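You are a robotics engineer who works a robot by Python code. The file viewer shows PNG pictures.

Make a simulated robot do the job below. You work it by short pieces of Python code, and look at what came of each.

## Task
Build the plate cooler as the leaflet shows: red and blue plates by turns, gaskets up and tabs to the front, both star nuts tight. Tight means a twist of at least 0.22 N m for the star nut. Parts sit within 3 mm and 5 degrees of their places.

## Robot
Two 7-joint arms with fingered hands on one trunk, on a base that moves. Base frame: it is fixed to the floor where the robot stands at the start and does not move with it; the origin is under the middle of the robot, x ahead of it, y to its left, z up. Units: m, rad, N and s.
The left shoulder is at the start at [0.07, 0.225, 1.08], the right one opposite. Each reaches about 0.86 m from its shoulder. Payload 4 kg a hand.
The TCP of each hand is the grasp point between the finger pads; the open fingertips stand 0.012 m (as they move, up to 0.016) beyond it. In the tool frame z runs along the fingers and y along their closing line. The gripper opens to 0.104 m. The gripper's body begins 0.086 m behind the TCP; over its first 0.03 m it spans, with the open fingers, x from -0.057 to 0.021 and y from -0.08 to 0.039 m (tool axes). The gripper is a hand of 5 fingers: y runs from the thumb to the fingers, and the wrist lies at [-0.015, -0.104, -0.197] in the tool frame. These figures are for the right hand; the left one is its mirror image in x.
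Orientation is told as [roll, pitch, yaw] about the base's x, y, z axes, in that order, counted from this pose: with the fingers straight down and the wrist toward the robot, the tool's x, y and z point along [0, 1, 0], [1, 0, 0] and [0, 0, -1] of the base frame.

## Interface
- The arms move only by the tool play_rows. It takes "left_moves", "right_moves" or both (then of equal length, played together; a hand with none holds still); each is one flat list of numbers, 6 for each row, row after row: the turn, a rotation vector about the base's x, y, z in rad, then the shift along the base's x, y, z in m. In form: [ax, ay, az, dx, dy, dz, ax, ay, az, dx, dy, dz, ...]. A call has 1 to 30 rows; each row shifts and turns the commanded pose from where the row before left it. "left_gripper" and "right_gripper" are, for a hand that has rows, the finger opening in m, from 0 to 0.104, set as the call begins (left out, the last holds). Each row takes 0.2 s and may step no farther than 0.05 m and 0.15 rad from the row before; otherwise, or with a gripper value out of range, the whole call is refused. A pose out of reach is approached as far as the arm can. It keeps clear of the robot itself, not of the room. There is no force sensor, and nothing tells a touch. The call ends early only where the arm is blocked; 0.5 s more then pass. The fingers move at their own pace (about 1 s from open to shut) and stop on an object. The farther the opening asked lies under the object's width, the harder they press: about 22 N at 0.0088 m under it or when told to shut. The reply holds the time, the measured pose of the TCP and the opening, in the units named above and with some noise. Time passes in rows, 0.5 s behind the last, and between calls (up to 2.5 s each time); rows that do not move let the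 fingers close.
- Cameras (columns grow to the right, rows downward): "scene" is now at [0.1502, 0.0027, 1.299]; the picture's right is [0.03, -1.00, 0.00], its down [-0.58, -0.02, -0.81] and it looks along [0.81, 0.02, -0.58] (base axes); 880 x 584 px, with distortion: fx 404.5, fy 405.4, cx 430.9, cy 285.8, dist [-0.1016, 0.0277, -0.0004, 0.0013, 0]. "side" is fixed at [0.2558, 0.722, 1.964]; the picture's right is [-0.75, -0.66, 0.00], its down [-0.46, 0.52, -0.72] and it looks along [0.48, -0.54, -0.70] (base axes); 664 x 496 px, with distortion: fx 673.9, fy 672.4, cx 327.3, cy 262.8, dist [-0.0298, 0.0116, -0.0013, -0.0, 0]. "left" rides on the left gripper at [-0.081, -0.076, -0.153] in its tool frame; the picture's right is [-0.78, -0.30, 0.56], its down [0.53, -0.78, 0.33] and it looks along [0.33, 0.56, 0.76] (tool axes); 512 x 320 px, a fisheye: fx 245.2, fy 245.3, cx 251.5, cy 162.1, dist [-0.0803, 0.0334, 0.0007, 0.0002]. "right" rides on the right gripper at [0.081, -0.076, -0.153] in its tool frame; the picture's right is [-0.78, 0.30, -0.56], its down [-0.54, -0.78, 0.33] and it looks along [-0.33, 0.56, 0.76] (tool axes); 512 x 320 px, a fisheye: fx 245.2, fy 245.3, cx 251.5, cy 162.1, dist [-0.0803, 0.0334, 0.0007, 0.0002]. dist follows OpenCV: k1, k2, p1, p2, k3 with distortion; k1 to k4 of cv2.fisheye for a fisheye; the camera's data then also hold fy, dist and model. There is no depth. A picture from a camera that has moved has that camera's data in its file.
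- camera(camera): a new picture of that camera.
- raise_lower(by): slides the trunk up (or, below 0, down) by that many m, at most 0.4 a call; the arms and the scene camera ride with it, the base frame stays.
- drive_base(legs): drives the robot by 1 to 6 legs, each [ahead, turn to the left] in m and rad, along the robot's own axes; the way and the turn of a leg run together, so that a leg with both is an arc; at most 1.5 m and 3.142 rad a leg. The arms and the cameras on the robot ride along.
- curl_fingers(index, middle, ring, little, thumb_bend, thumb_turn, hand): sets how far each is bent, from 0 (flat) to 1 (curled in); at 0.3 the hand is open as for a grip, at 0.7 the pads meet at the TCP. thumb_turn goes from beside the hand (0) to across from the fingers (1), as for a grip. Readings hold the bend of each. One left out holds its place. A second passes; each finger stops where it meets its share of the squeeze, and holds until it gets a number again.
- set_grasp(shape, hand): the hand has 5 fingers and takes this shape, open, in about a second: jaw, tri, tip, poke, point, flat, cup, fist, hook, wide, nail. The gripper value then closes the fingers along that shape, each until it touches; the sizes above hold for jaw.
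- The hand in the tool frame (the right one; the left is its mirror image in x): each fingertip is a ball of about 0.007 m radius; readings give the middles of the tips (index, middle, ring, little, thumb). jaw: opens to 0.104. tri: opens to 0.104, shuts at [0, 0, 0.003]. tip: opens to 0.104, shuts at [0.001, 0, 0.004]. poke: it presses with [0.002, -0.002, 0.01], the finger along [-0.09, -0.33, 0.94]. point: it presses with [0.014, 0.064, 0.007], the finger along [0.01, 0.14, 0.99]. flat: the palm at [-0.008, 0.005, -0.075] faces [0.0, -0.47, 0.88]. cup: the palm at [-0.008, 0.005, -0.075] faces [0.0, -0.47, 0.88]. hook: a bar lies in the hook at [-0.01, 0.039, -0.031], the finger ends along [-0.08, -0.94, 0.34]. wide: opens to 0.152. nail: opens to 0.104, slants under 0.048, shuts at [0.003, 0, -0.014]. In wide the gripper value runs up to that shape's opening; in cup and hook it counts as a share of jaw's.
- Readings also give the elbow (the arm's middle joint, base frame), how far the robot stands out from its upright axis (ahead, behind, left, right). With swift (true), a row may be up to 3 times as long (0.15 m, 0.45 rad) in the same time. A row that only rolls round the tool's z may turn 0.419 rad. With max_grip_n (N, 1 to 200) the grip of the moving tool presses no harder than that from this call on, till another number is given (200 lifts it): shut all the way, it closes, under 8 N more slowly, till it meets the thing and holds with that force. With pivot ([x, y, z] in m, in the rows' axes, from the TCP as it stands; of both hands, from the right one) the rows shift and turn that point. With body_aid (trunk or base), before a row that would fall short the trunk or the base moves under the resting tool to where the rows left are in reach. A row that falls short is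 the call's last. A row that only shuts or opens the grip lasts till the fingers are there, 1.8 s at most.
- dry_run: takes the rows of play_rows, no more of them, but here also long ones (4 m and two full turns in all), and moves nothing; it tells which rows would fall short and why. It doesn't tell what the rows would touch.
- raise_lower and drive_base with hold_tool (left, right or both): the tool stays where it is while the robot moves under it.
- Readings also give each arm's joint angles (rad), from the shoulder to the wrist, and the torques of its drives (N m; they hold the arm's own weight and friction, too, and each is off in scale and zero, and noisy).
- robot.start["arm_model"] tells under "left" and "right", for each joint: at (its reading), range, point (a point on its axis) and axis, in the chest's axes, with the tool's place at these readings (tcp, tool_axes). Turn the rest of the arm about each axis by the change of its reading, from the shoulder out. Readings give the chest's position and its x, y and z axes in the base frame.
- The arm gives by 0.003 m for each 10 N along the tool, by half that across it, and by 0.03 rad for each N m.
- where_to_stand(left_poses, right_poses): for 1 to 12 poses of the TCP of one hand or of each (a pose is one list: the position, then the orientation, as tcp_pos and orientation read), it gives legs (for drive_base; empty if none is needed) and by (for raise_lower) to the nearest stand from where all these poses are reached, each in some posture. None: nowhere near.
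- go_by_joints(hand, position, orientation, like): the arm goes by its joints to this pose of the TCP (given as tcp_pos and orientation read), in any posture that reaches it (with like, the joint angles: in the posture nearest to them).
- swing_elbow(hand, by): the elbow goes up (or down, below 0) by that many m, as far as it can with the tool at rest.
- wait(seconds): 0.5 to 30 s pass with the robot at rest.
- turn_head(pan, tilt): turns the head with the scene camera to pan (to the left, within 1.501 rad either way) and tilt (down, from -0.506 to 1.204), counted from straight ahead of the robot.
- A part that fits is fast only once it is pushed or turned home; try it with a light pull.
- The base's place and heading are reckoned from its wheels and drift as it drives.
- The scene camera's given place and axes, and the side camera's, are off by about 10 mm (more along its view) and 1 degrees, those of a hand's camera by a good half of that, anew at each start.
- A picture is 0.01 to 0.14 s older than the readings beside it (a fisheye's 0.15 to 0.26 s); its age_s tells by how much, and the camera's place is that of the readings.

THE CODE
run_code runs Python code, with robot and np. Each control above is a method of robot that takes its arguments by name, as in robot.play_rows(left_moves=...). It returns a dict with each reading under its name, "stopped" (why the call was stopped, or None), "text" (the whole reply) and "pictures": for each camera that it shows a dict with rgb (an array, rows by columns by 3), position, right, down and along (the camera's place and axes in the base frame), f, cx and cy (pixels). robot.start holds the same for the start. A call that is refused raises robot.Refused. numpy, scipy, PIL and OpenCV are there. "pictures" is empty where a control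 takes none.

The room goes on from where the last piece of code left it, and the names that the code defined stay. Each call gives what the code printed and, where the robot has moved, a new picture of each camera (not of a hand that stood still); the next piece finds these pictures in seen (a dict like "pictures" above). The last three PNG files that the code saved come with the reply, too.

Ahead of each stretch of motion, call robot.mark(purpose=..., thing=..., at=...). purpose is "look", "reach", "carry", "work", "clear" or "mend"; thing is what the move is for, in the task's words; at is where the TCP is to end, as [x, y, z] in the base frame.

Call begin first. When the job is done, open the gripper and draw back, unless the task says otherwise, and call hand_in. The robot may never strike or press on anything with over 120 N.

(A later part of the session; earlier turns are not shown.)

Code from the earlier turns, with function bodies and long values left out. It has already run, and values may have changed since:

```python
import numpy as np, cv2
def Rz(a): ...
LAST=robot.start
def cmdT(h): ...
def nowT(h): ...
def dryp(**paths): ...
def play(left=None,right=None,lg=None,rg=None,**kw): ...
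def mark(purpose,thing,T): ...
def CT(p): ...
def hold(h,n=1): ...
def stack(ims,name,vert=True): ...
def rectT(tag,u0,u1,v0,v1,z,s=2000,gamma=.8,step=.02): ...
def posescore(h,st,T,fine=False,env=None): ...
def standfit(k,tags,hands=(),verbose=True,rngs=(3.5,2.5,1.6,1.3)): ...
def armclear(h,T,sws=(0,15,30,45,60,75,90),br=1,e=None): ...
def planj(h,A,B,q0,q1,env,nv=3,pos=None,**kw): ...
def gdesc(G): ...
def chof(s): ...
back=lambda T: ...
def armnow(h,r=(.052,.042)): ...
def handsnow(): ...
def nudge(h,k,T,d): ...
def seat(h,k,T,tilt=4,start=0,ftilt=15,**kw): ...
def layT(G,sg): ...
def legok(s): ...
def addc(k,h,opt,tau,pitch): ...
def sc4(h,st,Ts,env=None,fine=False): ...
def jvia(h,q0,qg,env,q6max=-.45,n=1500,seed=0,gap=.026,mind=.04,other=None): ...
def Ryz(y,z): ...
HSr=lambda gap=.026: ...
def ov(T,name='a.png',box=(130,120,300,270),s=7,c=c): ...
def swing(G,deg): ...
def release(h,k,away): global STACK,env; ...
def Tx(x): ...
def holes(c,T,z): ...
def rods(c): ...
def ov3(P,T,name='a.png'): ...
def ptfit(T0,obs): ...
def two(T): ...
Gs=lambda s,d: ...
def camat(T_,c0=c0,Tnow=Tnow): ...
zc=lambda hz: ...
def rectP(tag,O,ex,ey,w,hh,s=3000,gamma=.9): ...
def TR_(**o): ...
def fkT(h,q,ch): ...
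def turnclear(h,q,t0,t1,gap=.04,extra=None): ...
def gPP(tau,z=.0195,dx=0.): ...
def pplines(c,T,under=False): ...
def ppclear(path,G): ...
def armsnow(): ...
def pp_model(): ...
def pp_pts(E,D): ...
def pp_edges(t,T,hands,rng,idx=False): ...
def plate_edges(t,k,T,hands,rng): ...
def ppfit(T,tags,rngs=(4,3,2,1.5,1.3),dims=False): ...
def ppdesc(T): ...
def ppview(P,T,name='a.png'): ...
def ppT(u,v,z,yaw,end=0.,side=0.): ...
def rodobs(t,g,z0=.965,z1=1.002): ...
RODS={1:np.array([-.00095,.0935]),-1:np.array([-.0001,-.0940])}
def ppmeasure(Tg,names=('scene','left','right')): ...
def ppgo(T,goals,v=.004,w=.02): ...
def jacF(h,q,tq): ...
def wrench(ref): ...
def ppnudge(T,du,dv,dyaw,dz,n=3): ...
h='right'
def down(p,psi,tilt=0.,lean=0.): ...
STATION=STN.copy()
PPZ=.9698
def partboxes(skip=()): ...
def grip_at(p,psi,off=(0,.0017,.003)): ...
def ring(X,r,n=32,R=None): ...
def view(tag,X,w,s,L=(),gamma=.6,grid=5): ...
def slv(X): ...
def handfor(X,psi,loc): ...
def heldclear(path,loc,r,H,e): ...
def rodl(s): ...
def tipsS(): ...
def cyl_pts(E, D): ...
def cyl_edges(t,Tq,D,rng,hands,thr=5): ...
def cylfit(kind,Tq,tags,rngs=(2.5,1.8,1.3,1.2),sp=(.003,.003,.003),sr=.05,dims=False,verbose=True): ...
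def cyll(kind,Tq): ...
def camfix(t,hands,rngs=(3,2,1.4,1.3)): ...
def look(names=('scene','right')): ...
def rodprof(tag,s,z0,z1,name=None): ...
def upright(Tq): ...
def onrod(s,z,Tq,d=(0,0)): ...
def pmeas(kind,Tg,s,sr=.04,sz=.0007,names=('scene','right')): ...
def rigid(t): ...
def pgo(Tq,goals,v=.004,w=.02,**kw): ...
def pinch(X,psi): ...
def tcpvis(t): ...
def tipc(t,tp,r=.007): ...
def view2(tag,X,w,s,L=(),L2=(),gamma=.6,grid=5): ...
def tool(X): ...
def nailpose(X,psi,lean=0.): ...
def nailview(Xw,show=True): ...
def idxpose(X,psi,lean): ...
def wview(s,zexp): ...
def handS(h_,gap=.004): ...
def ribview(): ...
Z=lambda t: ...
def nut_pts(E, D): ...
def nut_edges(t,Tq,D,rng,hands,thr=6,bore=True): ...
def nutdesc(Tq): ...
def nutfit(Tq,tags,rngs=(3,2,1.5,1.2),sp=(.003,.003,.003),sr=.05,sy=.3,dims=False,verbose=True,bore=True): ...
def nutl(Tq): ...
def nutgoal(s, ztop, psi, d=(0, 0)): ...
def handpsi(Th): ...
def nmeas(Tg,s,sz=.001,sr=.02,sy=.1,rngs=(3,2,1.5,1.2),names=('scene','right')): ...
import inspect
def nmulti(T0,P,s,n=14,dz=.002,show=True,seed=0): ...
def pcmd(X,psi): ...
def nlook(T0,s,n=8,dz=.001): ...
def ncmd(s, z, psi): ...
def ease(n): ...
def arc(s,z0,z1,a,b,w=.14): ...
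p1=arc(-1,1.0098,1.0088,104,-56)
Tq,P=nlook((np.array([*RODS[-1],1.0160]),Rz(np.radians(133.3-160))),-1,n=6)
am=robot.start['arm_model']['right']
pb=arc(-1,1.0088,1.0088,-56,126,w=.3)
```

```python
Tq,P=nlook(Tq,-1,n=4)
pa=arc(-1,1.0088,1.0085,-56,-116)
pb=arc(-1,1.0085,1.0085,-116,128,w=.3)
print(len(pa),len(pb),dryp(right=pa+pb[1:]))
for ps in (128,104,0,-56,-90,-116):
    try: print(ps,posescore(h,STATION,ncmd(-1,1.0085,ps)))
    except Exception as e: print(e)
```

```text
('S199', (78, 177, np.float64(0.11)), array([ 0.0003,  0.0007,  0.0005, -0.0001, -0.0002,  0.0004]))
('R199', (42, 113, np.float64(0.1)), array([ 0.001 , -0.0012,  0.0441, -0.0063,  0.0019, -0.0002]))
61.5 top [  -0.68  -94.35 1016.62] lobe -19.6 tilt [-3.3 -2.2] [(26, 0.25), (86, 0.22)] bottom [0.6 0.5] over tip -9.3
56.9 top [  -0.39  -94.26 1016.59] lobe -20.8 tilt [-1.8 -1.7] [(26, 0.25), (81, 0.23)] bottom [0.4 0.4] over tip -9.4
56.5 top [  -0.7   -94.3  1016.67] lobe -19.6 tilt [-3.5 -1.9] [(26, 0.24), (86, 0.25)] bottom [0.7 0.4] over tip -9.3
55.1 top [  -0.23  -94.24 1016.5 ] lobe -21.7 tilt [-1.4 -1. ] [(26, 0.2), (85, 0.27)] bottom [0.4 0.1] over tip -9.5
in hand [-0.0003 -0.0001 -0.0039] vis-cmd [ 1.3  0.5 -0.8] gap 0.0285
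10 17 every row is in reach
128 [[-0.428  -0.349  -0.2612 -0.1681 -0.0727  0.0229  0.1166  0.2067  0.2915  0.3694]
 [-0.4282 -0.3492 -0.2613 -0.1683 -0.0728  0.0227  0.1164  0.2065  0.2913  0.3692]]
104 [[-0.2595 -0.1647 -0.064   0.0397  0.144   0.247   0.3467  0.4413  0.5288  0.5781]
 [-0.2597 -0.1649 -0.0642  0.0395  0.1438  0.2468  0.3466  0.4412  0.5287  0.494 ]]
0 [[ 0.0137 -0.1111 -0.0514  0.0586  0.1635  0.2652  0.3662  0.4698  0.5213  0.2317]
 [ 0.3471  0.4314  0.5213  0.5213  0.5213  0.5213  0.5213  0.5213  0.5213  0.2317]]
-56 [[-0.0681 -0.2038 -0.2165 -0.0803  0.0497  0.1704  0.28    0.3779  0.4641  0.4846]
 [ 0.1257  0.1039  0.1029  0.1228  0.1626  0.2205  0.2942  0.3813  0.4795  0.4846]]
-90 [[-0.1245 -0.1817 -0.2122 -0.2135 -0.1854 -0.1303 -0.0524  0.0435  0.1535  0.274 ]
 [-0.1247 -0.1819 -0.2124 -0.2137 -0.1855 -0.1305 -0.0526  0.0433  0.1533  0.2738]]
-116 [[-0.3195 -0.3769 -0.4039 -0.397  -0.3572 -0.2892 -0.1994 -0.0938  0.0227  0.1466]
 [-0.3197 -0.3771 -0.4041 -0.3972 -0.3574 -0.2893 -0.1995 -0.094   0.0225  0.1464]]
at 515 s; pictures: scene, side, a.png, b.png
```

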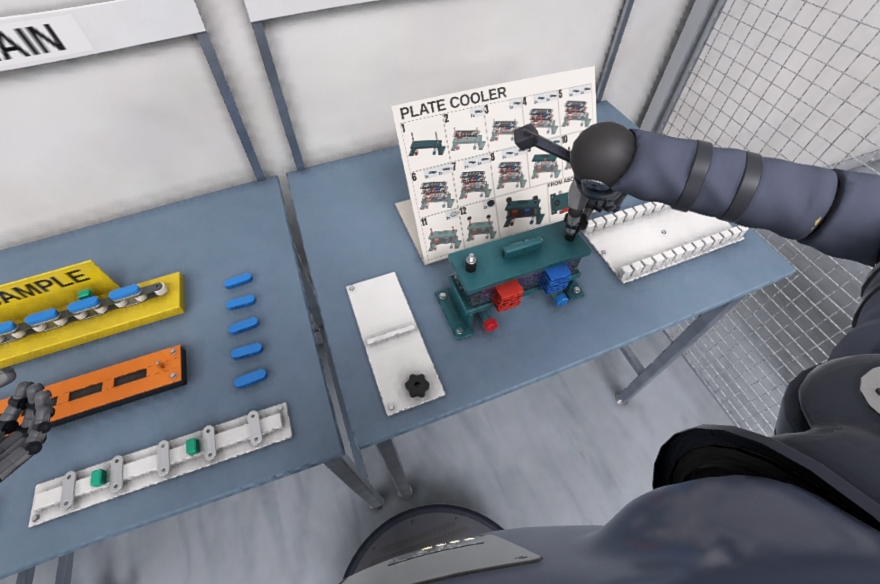

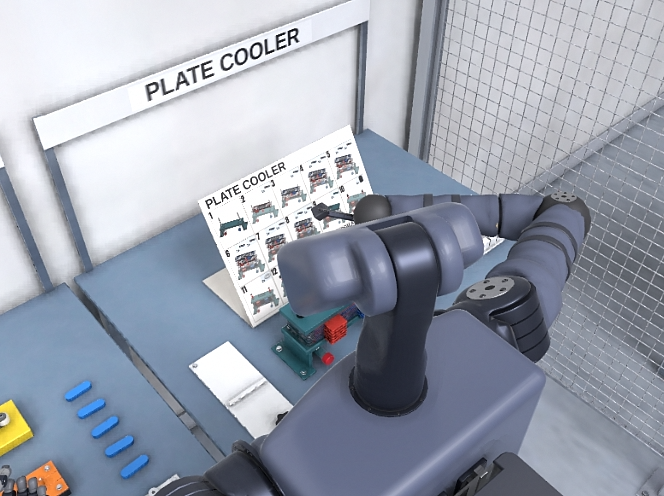

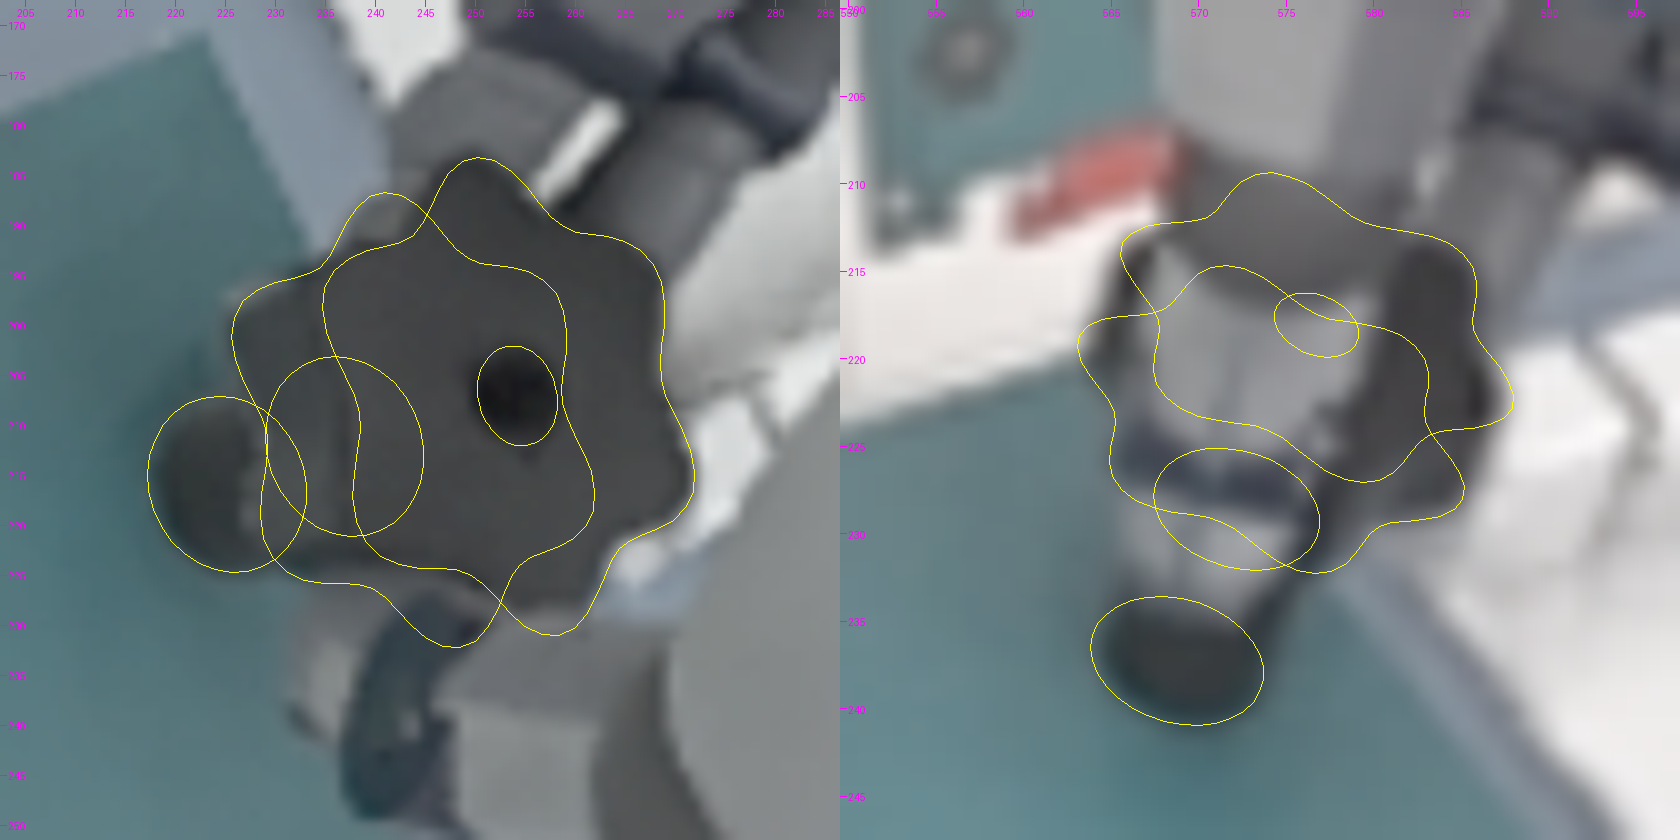

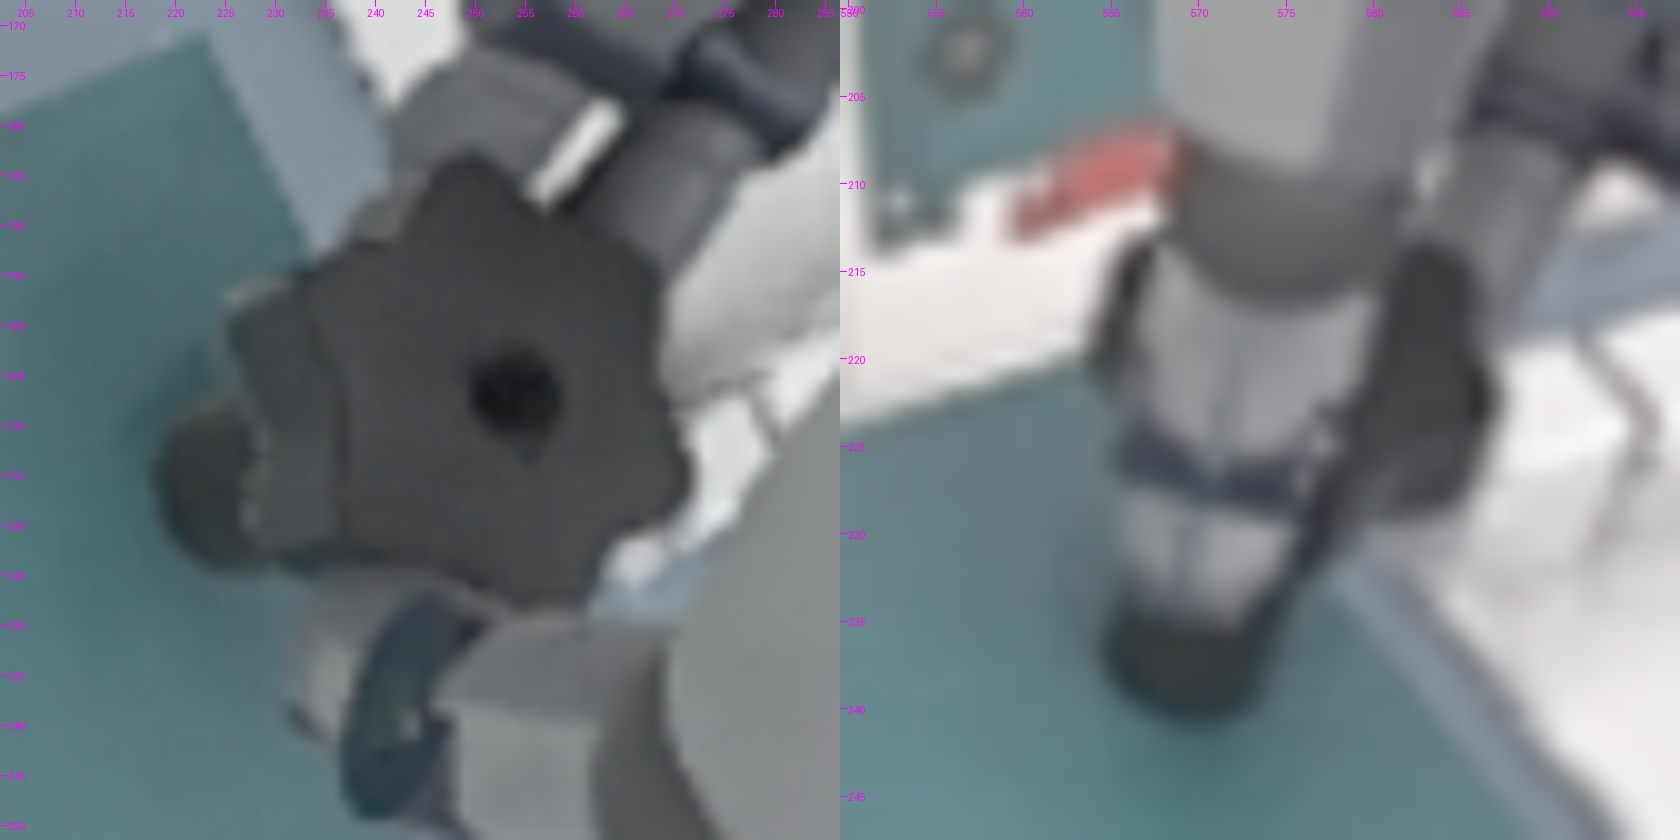

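```python
pb=hold(h,1)+arc(-1,1.0088,1.0088,-56,124,w=.36)[1:]
mark('reach','star nut',pb[-1])
try:
    play(right=pb,rg=.052)
except Exception as e:
    print('ERR',type(e),e)
else:
    Tq,P=nlook((np.array([*RODS[-1],1.0160]),Rz(np.radians(-22+180))),-1,n=5)
```

```text
right at [ 0.0007 -0.0939  1.0124] err mm [ 2.4  0.9 -1.1] rot [ 0.001 -0.003 -0.   ] gap 0.0508 q [1.164, 0.977, -1.196, 1.127, 1.927, -1.815, -2.035] elb [-0.24 -0.18  1.23] t 518.6
('S200', (80, 157, np.float64(0.1)), array([0.0004, 0.0012, 0.0003, 0.0003, 0.0001, 0.0007]))
('R200', (10, 59, np.float64(0.14)), array([-0.0099,  0.004 , -0.008 , -0.0005,  0.0063,  0.0025]))
50.1 top [  -0.36  -94.39 1019.12] lobe 159.4 tilt [ -0.1 -16.1] [(13, 0.15), (78, 0.24)] bottom [-0.2  5.7] over tip -6.0
40.8 top [  -0.21  -93.89 1018.99] lobe 159.1 tilt [  0.5 -13.7] [(12, 0.24), (81, 0.29)] bottom [-0.3  5.3] over tip -6.4
29.2 top [  -0.08  -92.78 1019.35] lobe 157.3 tilt [ 0.7 -5.8] [(12, 0.54), (93, 0.39)] bottom [-0.2  3.4] over tip -6.5
24.9 top [   1.5   -96.34 1015.02] lobe 145.3 tilt [ 9.  -0.3] [(11, 0.21), (27, 0.17)] bottom [-1.8 -2.2] over tip -10.7
16.4 top [   1.16  -95.47 1014.21] lobe 151.8 tilt [-0.5 10.3] [(13, 0.28), (26, 0.3)] bottom [ 1.4 -5.4] over tip -11.4
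in hand [ 0.0039 -0.0035 -0.0043] vis-cmd [2.6 5.4 1.3] gap 0.0508
at 519 s; pictures: scene, right, side, a.png, b.png
```

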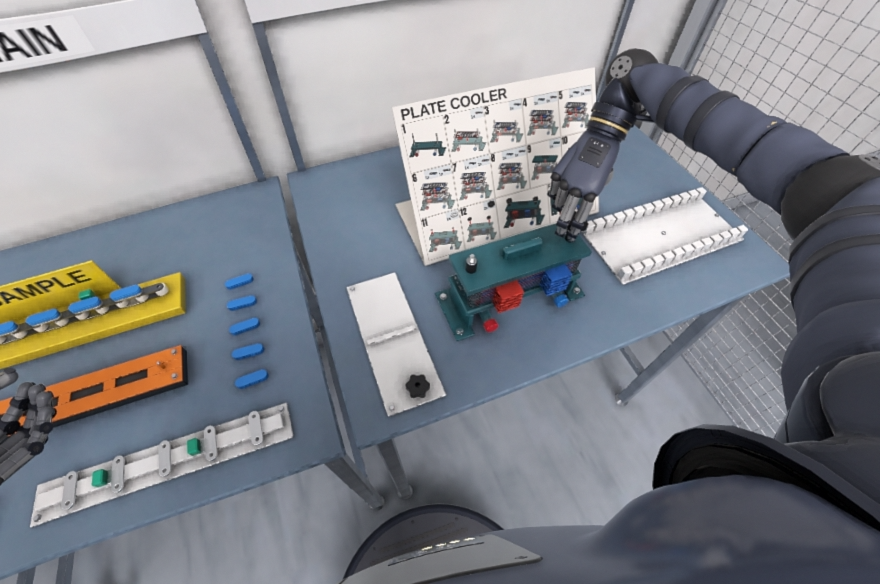

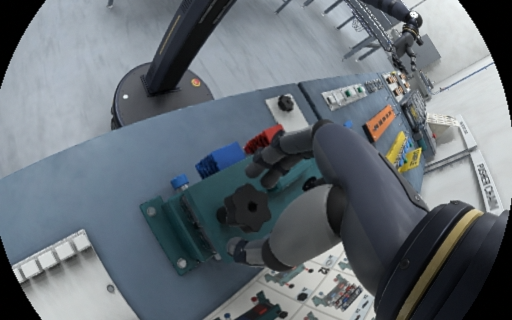

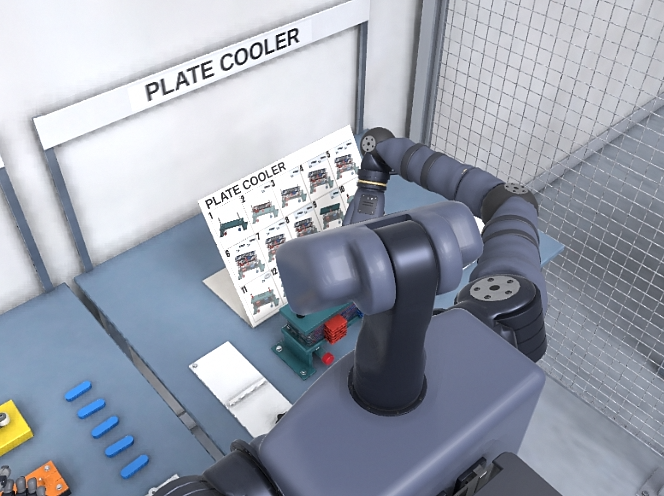

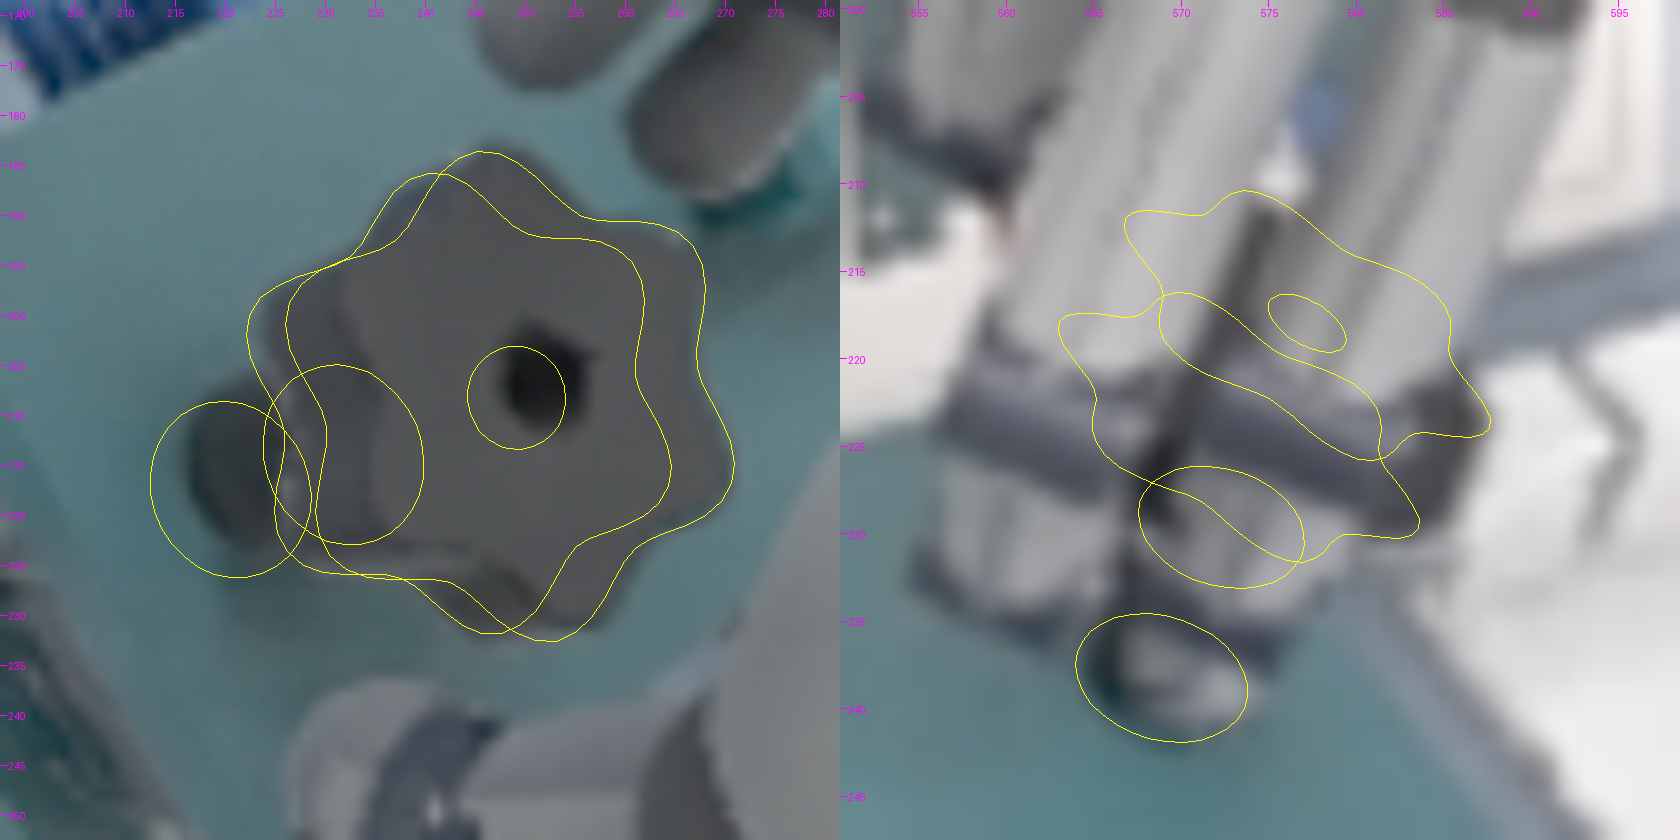

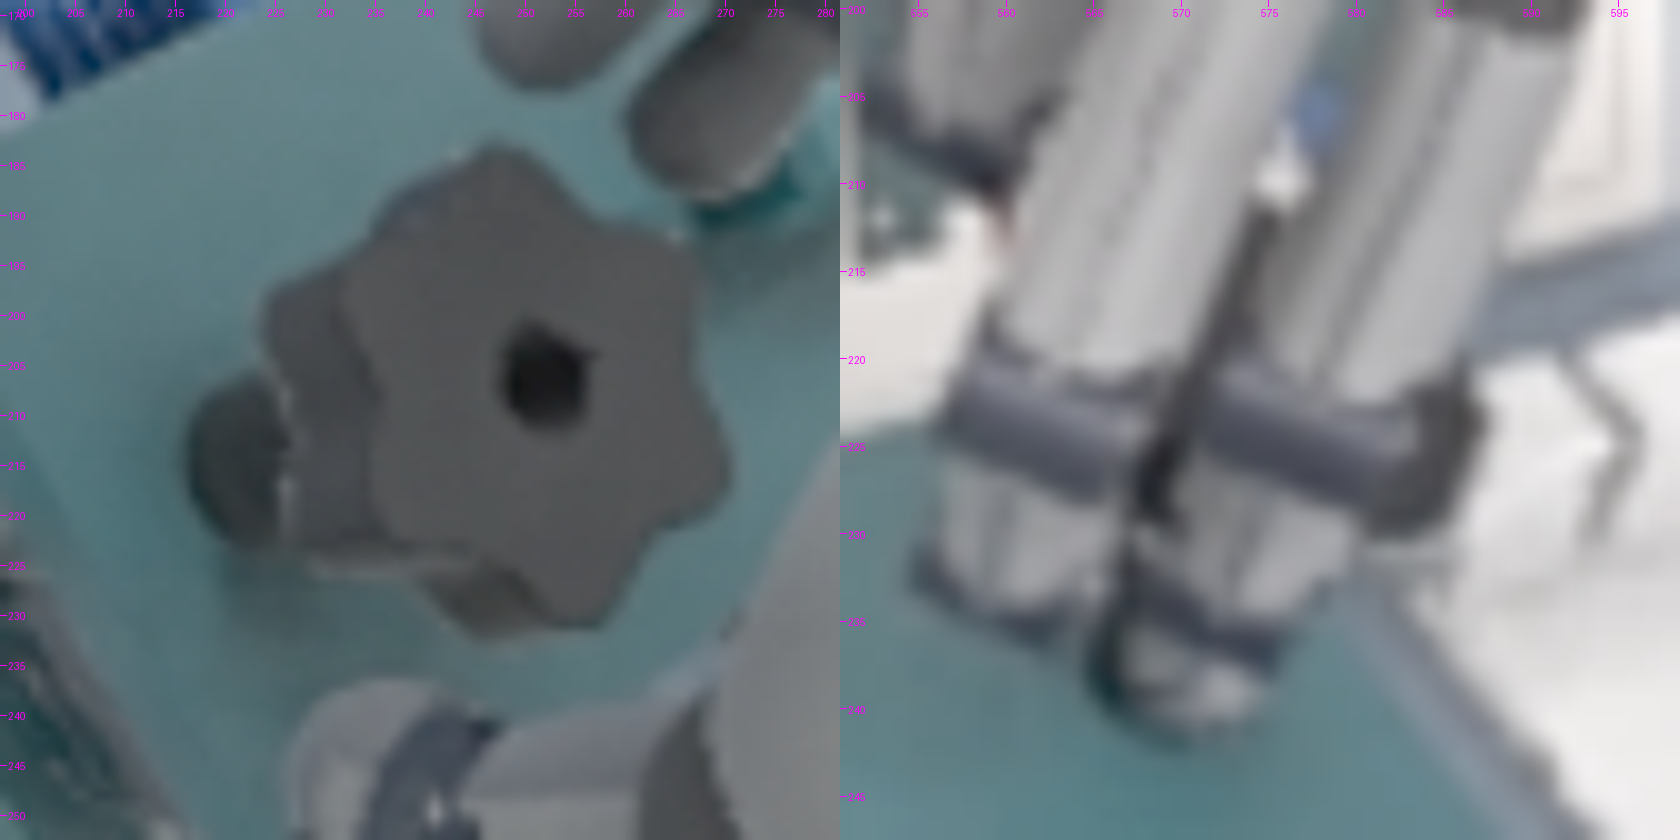

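```python
def zfit(tag,s,z0,lobe0,verbose=True,dzs=(-.0015,-.0007,0,.0007,.0015),dls=(-8,0,8)):
    res=[]
    for dz in dzs:
        for dl in dls:
            T=(np.array([*RODS[s],z0+dz]),Rz(np.radians(lobe0+dl)))
            try:
                T2=nutfit(T,[tag],rngs=(2,1.5,1.2,1.2),sp=(.0002,.0002,.005),sr=.005,sy=.3,verbose=False)
            except Exception as e: continue
            k,m=nutfit.cost[0];res.append((k/(1+(m/.25)**2),T2,nutfit.cost[0]))
    res.sort(key=lambda r:-r[0])
    if verbose:
        for r in res[:3]: print(tag,round(r[0],1),nutdesc(r[1]),r[2])
    return res[0][1]
for tg,l in (('S196',134),('S197',134),('S198',-22),('S200',158)): zfit(tg,-1,1.016,l)
```

```text
S196 18.5 top [  -0.08  -93.99 1016.82] lobe 132.3 tilt [ 0. -0.] (20, 0.07)
S196 18.1 top [  -0.08  -93.99 1016.77] lobe 132.1 tilt [ 0. -0.] (20, 0.08)
S196 18.1 top [  -0.06  -93.98 1016.81] lobe 131.9 tilt [ 0. -0.] (20, 0.08)
S197 21.3 top [  -0.2   -94.1  1016.62] lobe 135.1 tilt [-0.  0.] (28, 0.14)
S197 20.6 top [  -0.2   -94.09 1016.65] lobe 134.1 tilt [-0.  0.] (28, 0.15)
S197 19.9 top [  -0.23  -94.12 1016.64] lobe 134.6 tilt [-0.  0.] (28, 0.16)
S198 22.1 top [  -0.05  -93.96 1016.16] lobe -24.6 tilt [-0. -0.] (25, 0.09)
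S198 21.6 top [  -0.01  -93.93 1016.03] lobe -24.7 tilt [-0. -0.] (25, 0.1)
S198 21.6 top [  -0.05  -93.96 1016.04] lobe -24.6 tilt [-0. -0.] (25, 0.1)
S200 11.6 top [  -0.03  -93.95 1016.82] lobe 153.7 tilt [-0.  0.] (17, 0.17)
S200 11.4 top [  -0.04  -93.96 1016.48] lobe 155.4 tilt [-0.  0.] (15, 0.14)
S200 11.4 top [  -0.04  -93.96 1016.47] lobe 154.8 tilt [-0.  0.] (16, 0.16)
at 519 s; pictures: none, as the robot has not moved
```

```python
def stroke(s,z,a,b,F=8,w=.22,nh=2):
    p=hold(h,nh)+arc(s,z,z,a,b,w=w)[1:]
    mark('work','star nut',p[-1]);play(right=p,rg=0,max_grip_n=F)
    print(np.array(LAST['right_fingertips'])[[0,1,4]].round(4).tolist(),LAST['right_joint torques'])
def back(s,z0,z1,a,b,rg=.052):
    p=hold(h,1)+arc(s,z0,z0,a,b,w=.36)[1:]
    if abs(z1-z0)>1e-6: p=p+[ncmd(s,z1,b)]
    mark('reach','star nut',p[-1]);play(right=p,rg=rg)
def zlook(s,z0,lobe):
    P=look();t=P['right'];Tv=nowT(h)
    T=zfit(P['scene'],s,z0,lobe);X=T[0]-[0,0,.014];L=nutl(T)+[ring([*RODS[s],PPZ],.0085),ring([*RODS[s],PPZ+.0216],.008)]
    stack([view(t,X,42,10,L,.55),view(P['scene'],X,24,17.5,L,.55)],'a.png',False);stack([view(t,X,42,10,[],.55),view(P['scene'],X,24,17.5,[],.55)],'b.png',False)
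    return T,P
stroke(-1,1.0088,124,-56)
Tq,P=zlook(-1,1.0155,-24)
```

```text
right at [-0.0005 -0.0962  1.0131] err mm [ 1.2 -1.4 -0.4] rot [ 0.005 -0.002  0.   ] gap 0.0268 q [0.96, 1.206, -1.171, 2.019, 0.668, -1.602, 1.735] elb [-0.31 -0.21  1.24] t 523.3
[[0.0087, 0.0203, 0.0045], [-0.0077, 0.0213, 0.0035], [0.0003, -0.0244, 0.0025]] [6.67, 1.95, 8.04, 3.17, -0.12, 0.48, 0.12]
('S201', (80, 178, np.float64(0.11)), array([ 0.0002,  0.0004,  0.0005,  0.    , -0.    ,  0.0001]))
('R201', (42, 103, np.float64(0.14)), array([ 0.0018,  0.0063,  0.0071, -0.0008,  0.0005,  0.0003]))
S201 20.5 top [  -0.02  -93.95 1015.62] lobe -23.4 tilt [-0. -0.] (26, 0.13)
S201 19.8 top [  -0.01  -93.95 1015.66] lobe -23.5 tilt [-0. -0.] (26, 0.14)
S201 19.1 top [  -0.03  -93.96 1015.73] lobe -23.6 tilt [-0. -0.] (26, 0.15)
at 523 s; pictures: scene, right, side, a.png, b.png
```

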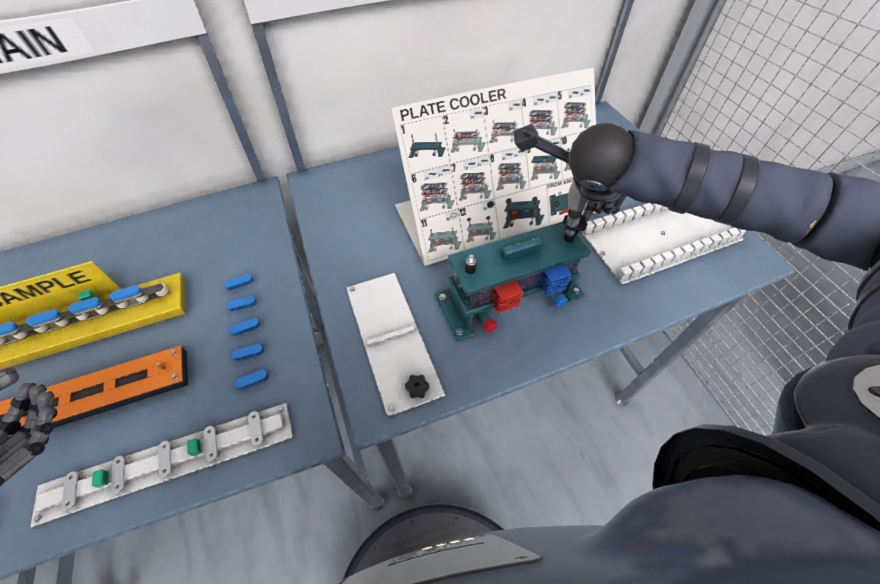

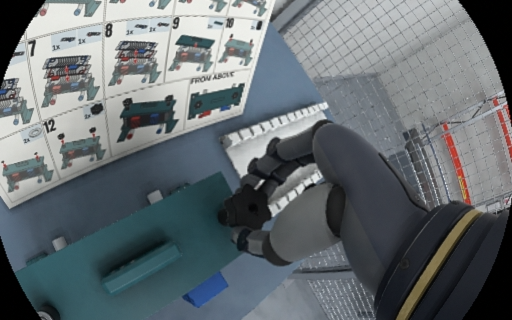

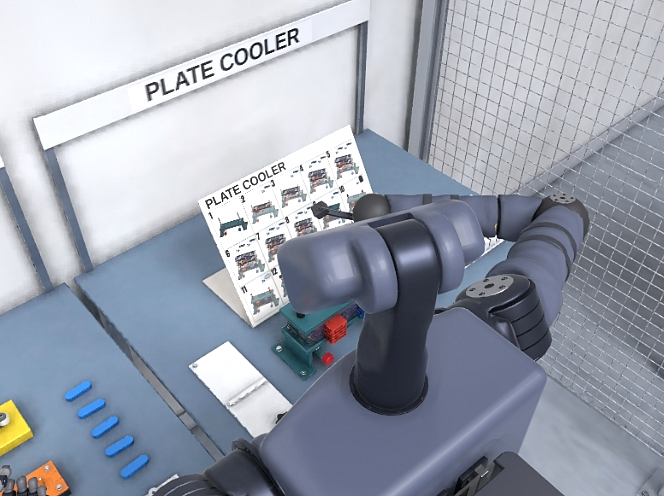

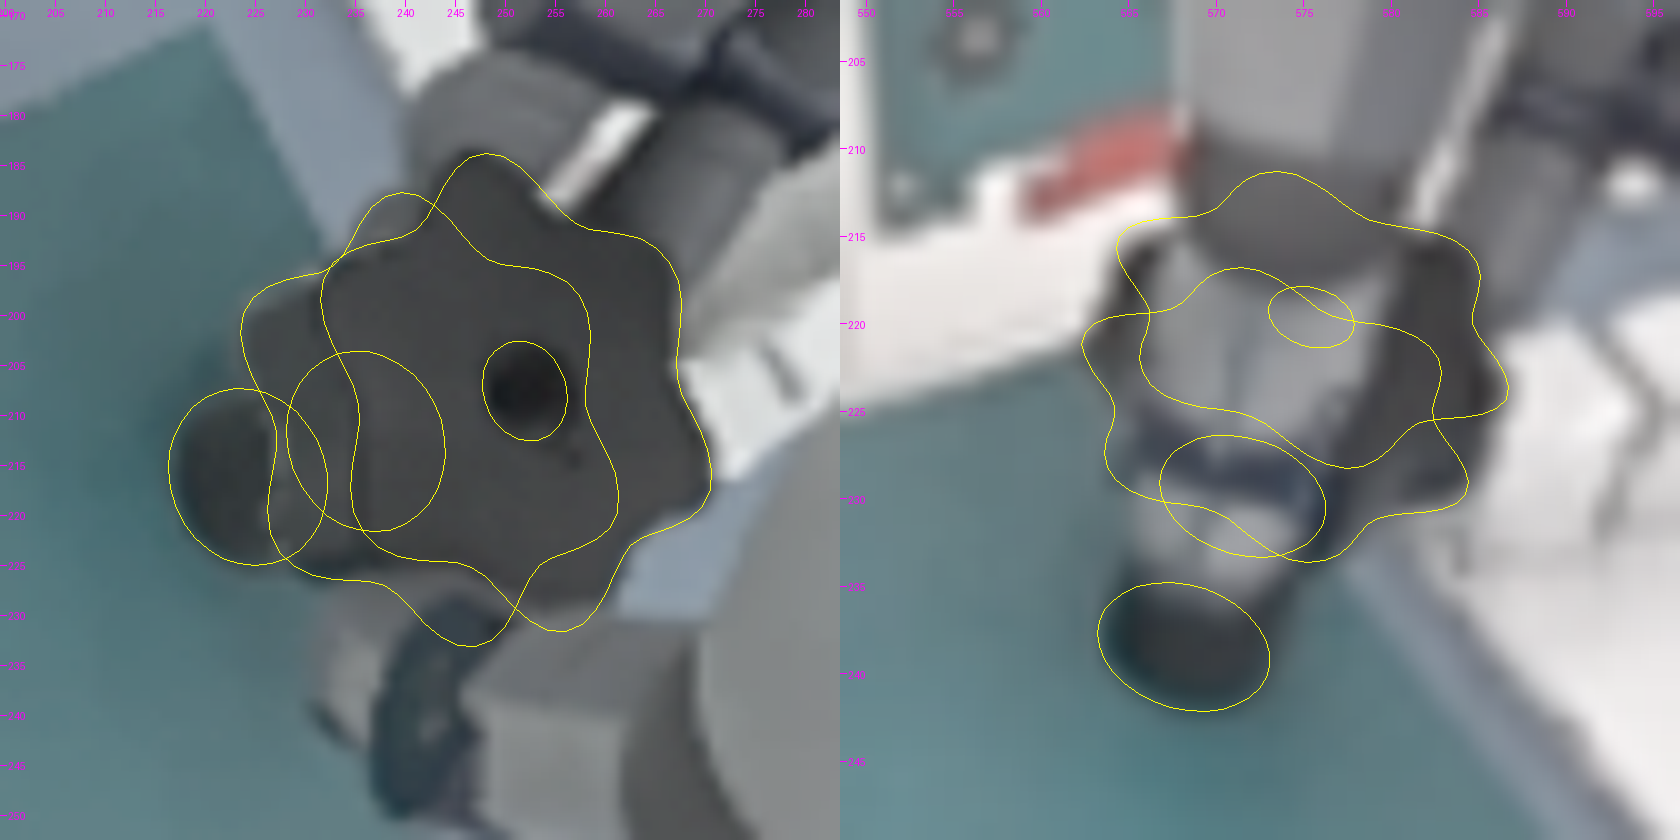

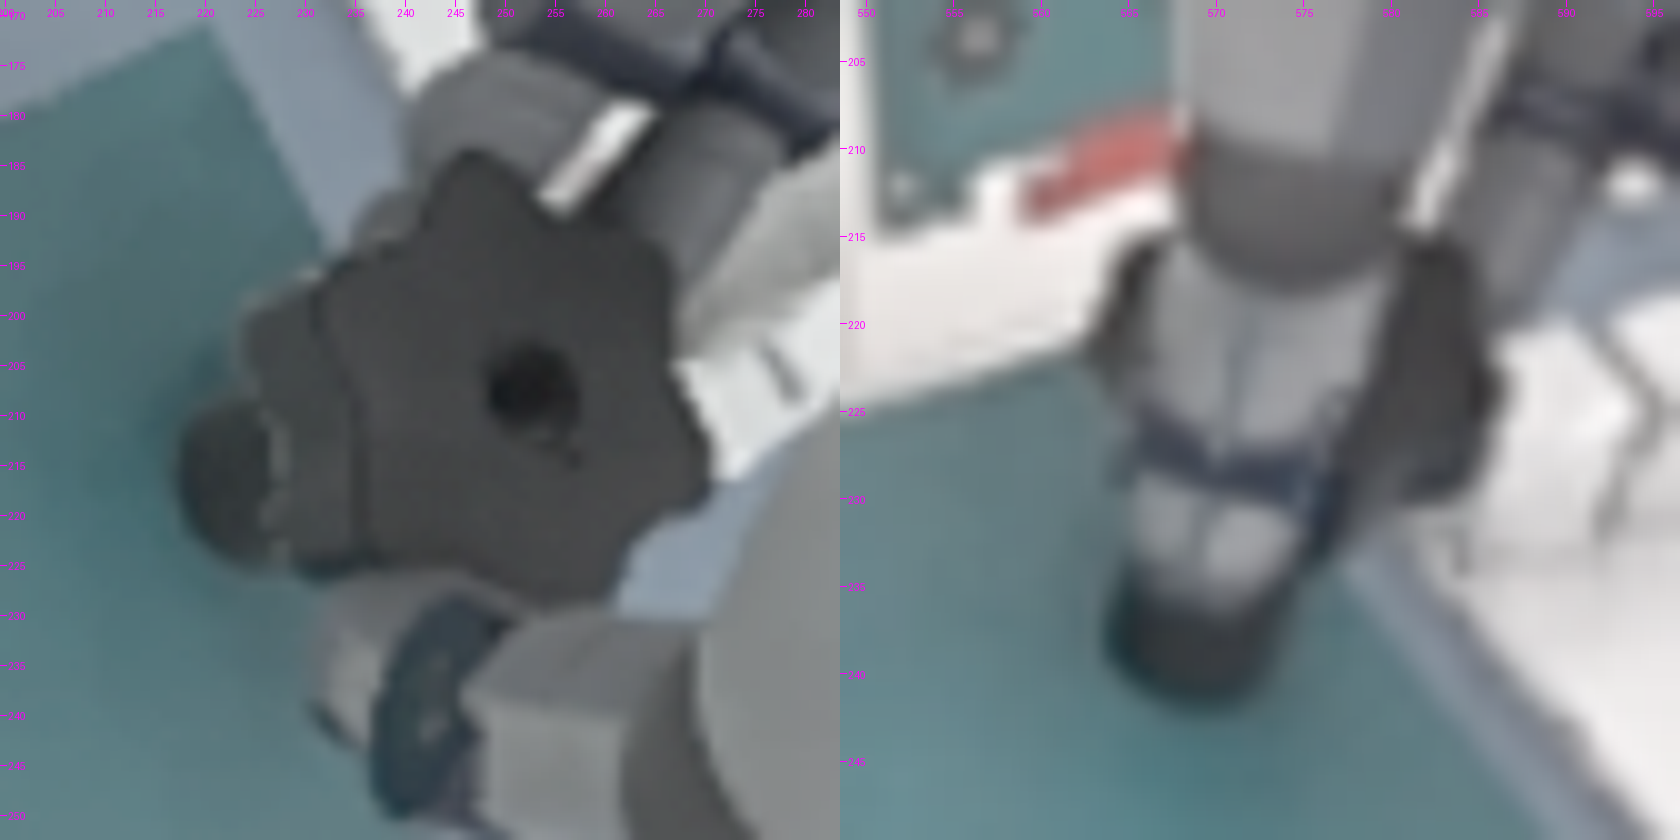

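```python
z=1.0088;zt=1.0156
for i in range(3):
    z-=.0006;zt-=.00062
    pb=hold(h,1)+arc(-1,z+.0006,z+.0006,-56,124,w=.36)[1:];mark('reach','star nut',pb[-1]);play(right=pb,rg=.052)
    p=[cmdT(h),ncmd(-1,z,124),ncmd(-1,z,124)]+arc(-1,z,z,124,-56,w=.26)[1:]
    mark('work','star nut',p[-1]);play(right=p,rg=0,max_grip_n=8)
    print(np.array(LAST['right_fingertips'])[[0,1,4]].round(4).tolist(),LAST['right_joint torques'])
    Tq,P=zlook(-1,zt,-24)
    lob=np.degrees(np.arctan2(Tq[1][1,0],Tq[1][0,0]))
    if abs(lob+24)>6 or LAST['right_finger_gap']>.031: print('changed');break
```

```text
right at [ 0.0005 -0.0939  1.0128] err mm [ 2.2  0.9 -0.7] rot [-0.    -0.005  0.001] gap 0.0525 q [1.169, 0.977, -1.208, 1.127, 1.93, -1.808, -2.039] elb [-0.24 -0.18  1.24] t 527.1
right at [-0.0022 -0.0972  1.0116] err mm [-0.5 -2.4 -1.3] rot [ 0.004 -0.003  0.002] gap 0.0285 q [0.981, 1.21, -1.203, 2.019, 0.674, -1.593, 1.742] elb [-0.31 -0.21  1.24] t 531.6
[[0.0076, 0.0214, 0.0036], [-0.0089, 0.0209, 0.0043], [-0.0002, -0.0214, 0.0022]] [7.54, 2.08, 7.81, 2.09, -0.51, 0.61, 0.08]
('S202', (82, 177, np.float64(0.11)), array([0.0005, 0.0011, 0.0003, 0.0004, 0.0001, 0.0004]))
('R202', (42, 105, np.float64(0.11)), array([ 0.0016,  0.0052,  0.0028, -0.0008,  0.0001,  0.0007]))
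S202 21.3 top [  -0.06  -93.99 1014.93] lobe -17.3 tilt [-0.  0.] (30, 0.16)
S202 19.8 top [  -0.1   -94.03 1014.95] lobe -17.1 tilt [-0.  0.] (30, 0.18)
S202 19.0 top [  -0.09  -94.01 1015.01] lobe -16.8 tilt [-0.  0.] (30, 0.19)
changed
at 532 s; pictures: scene, side, a.png, b.png
```

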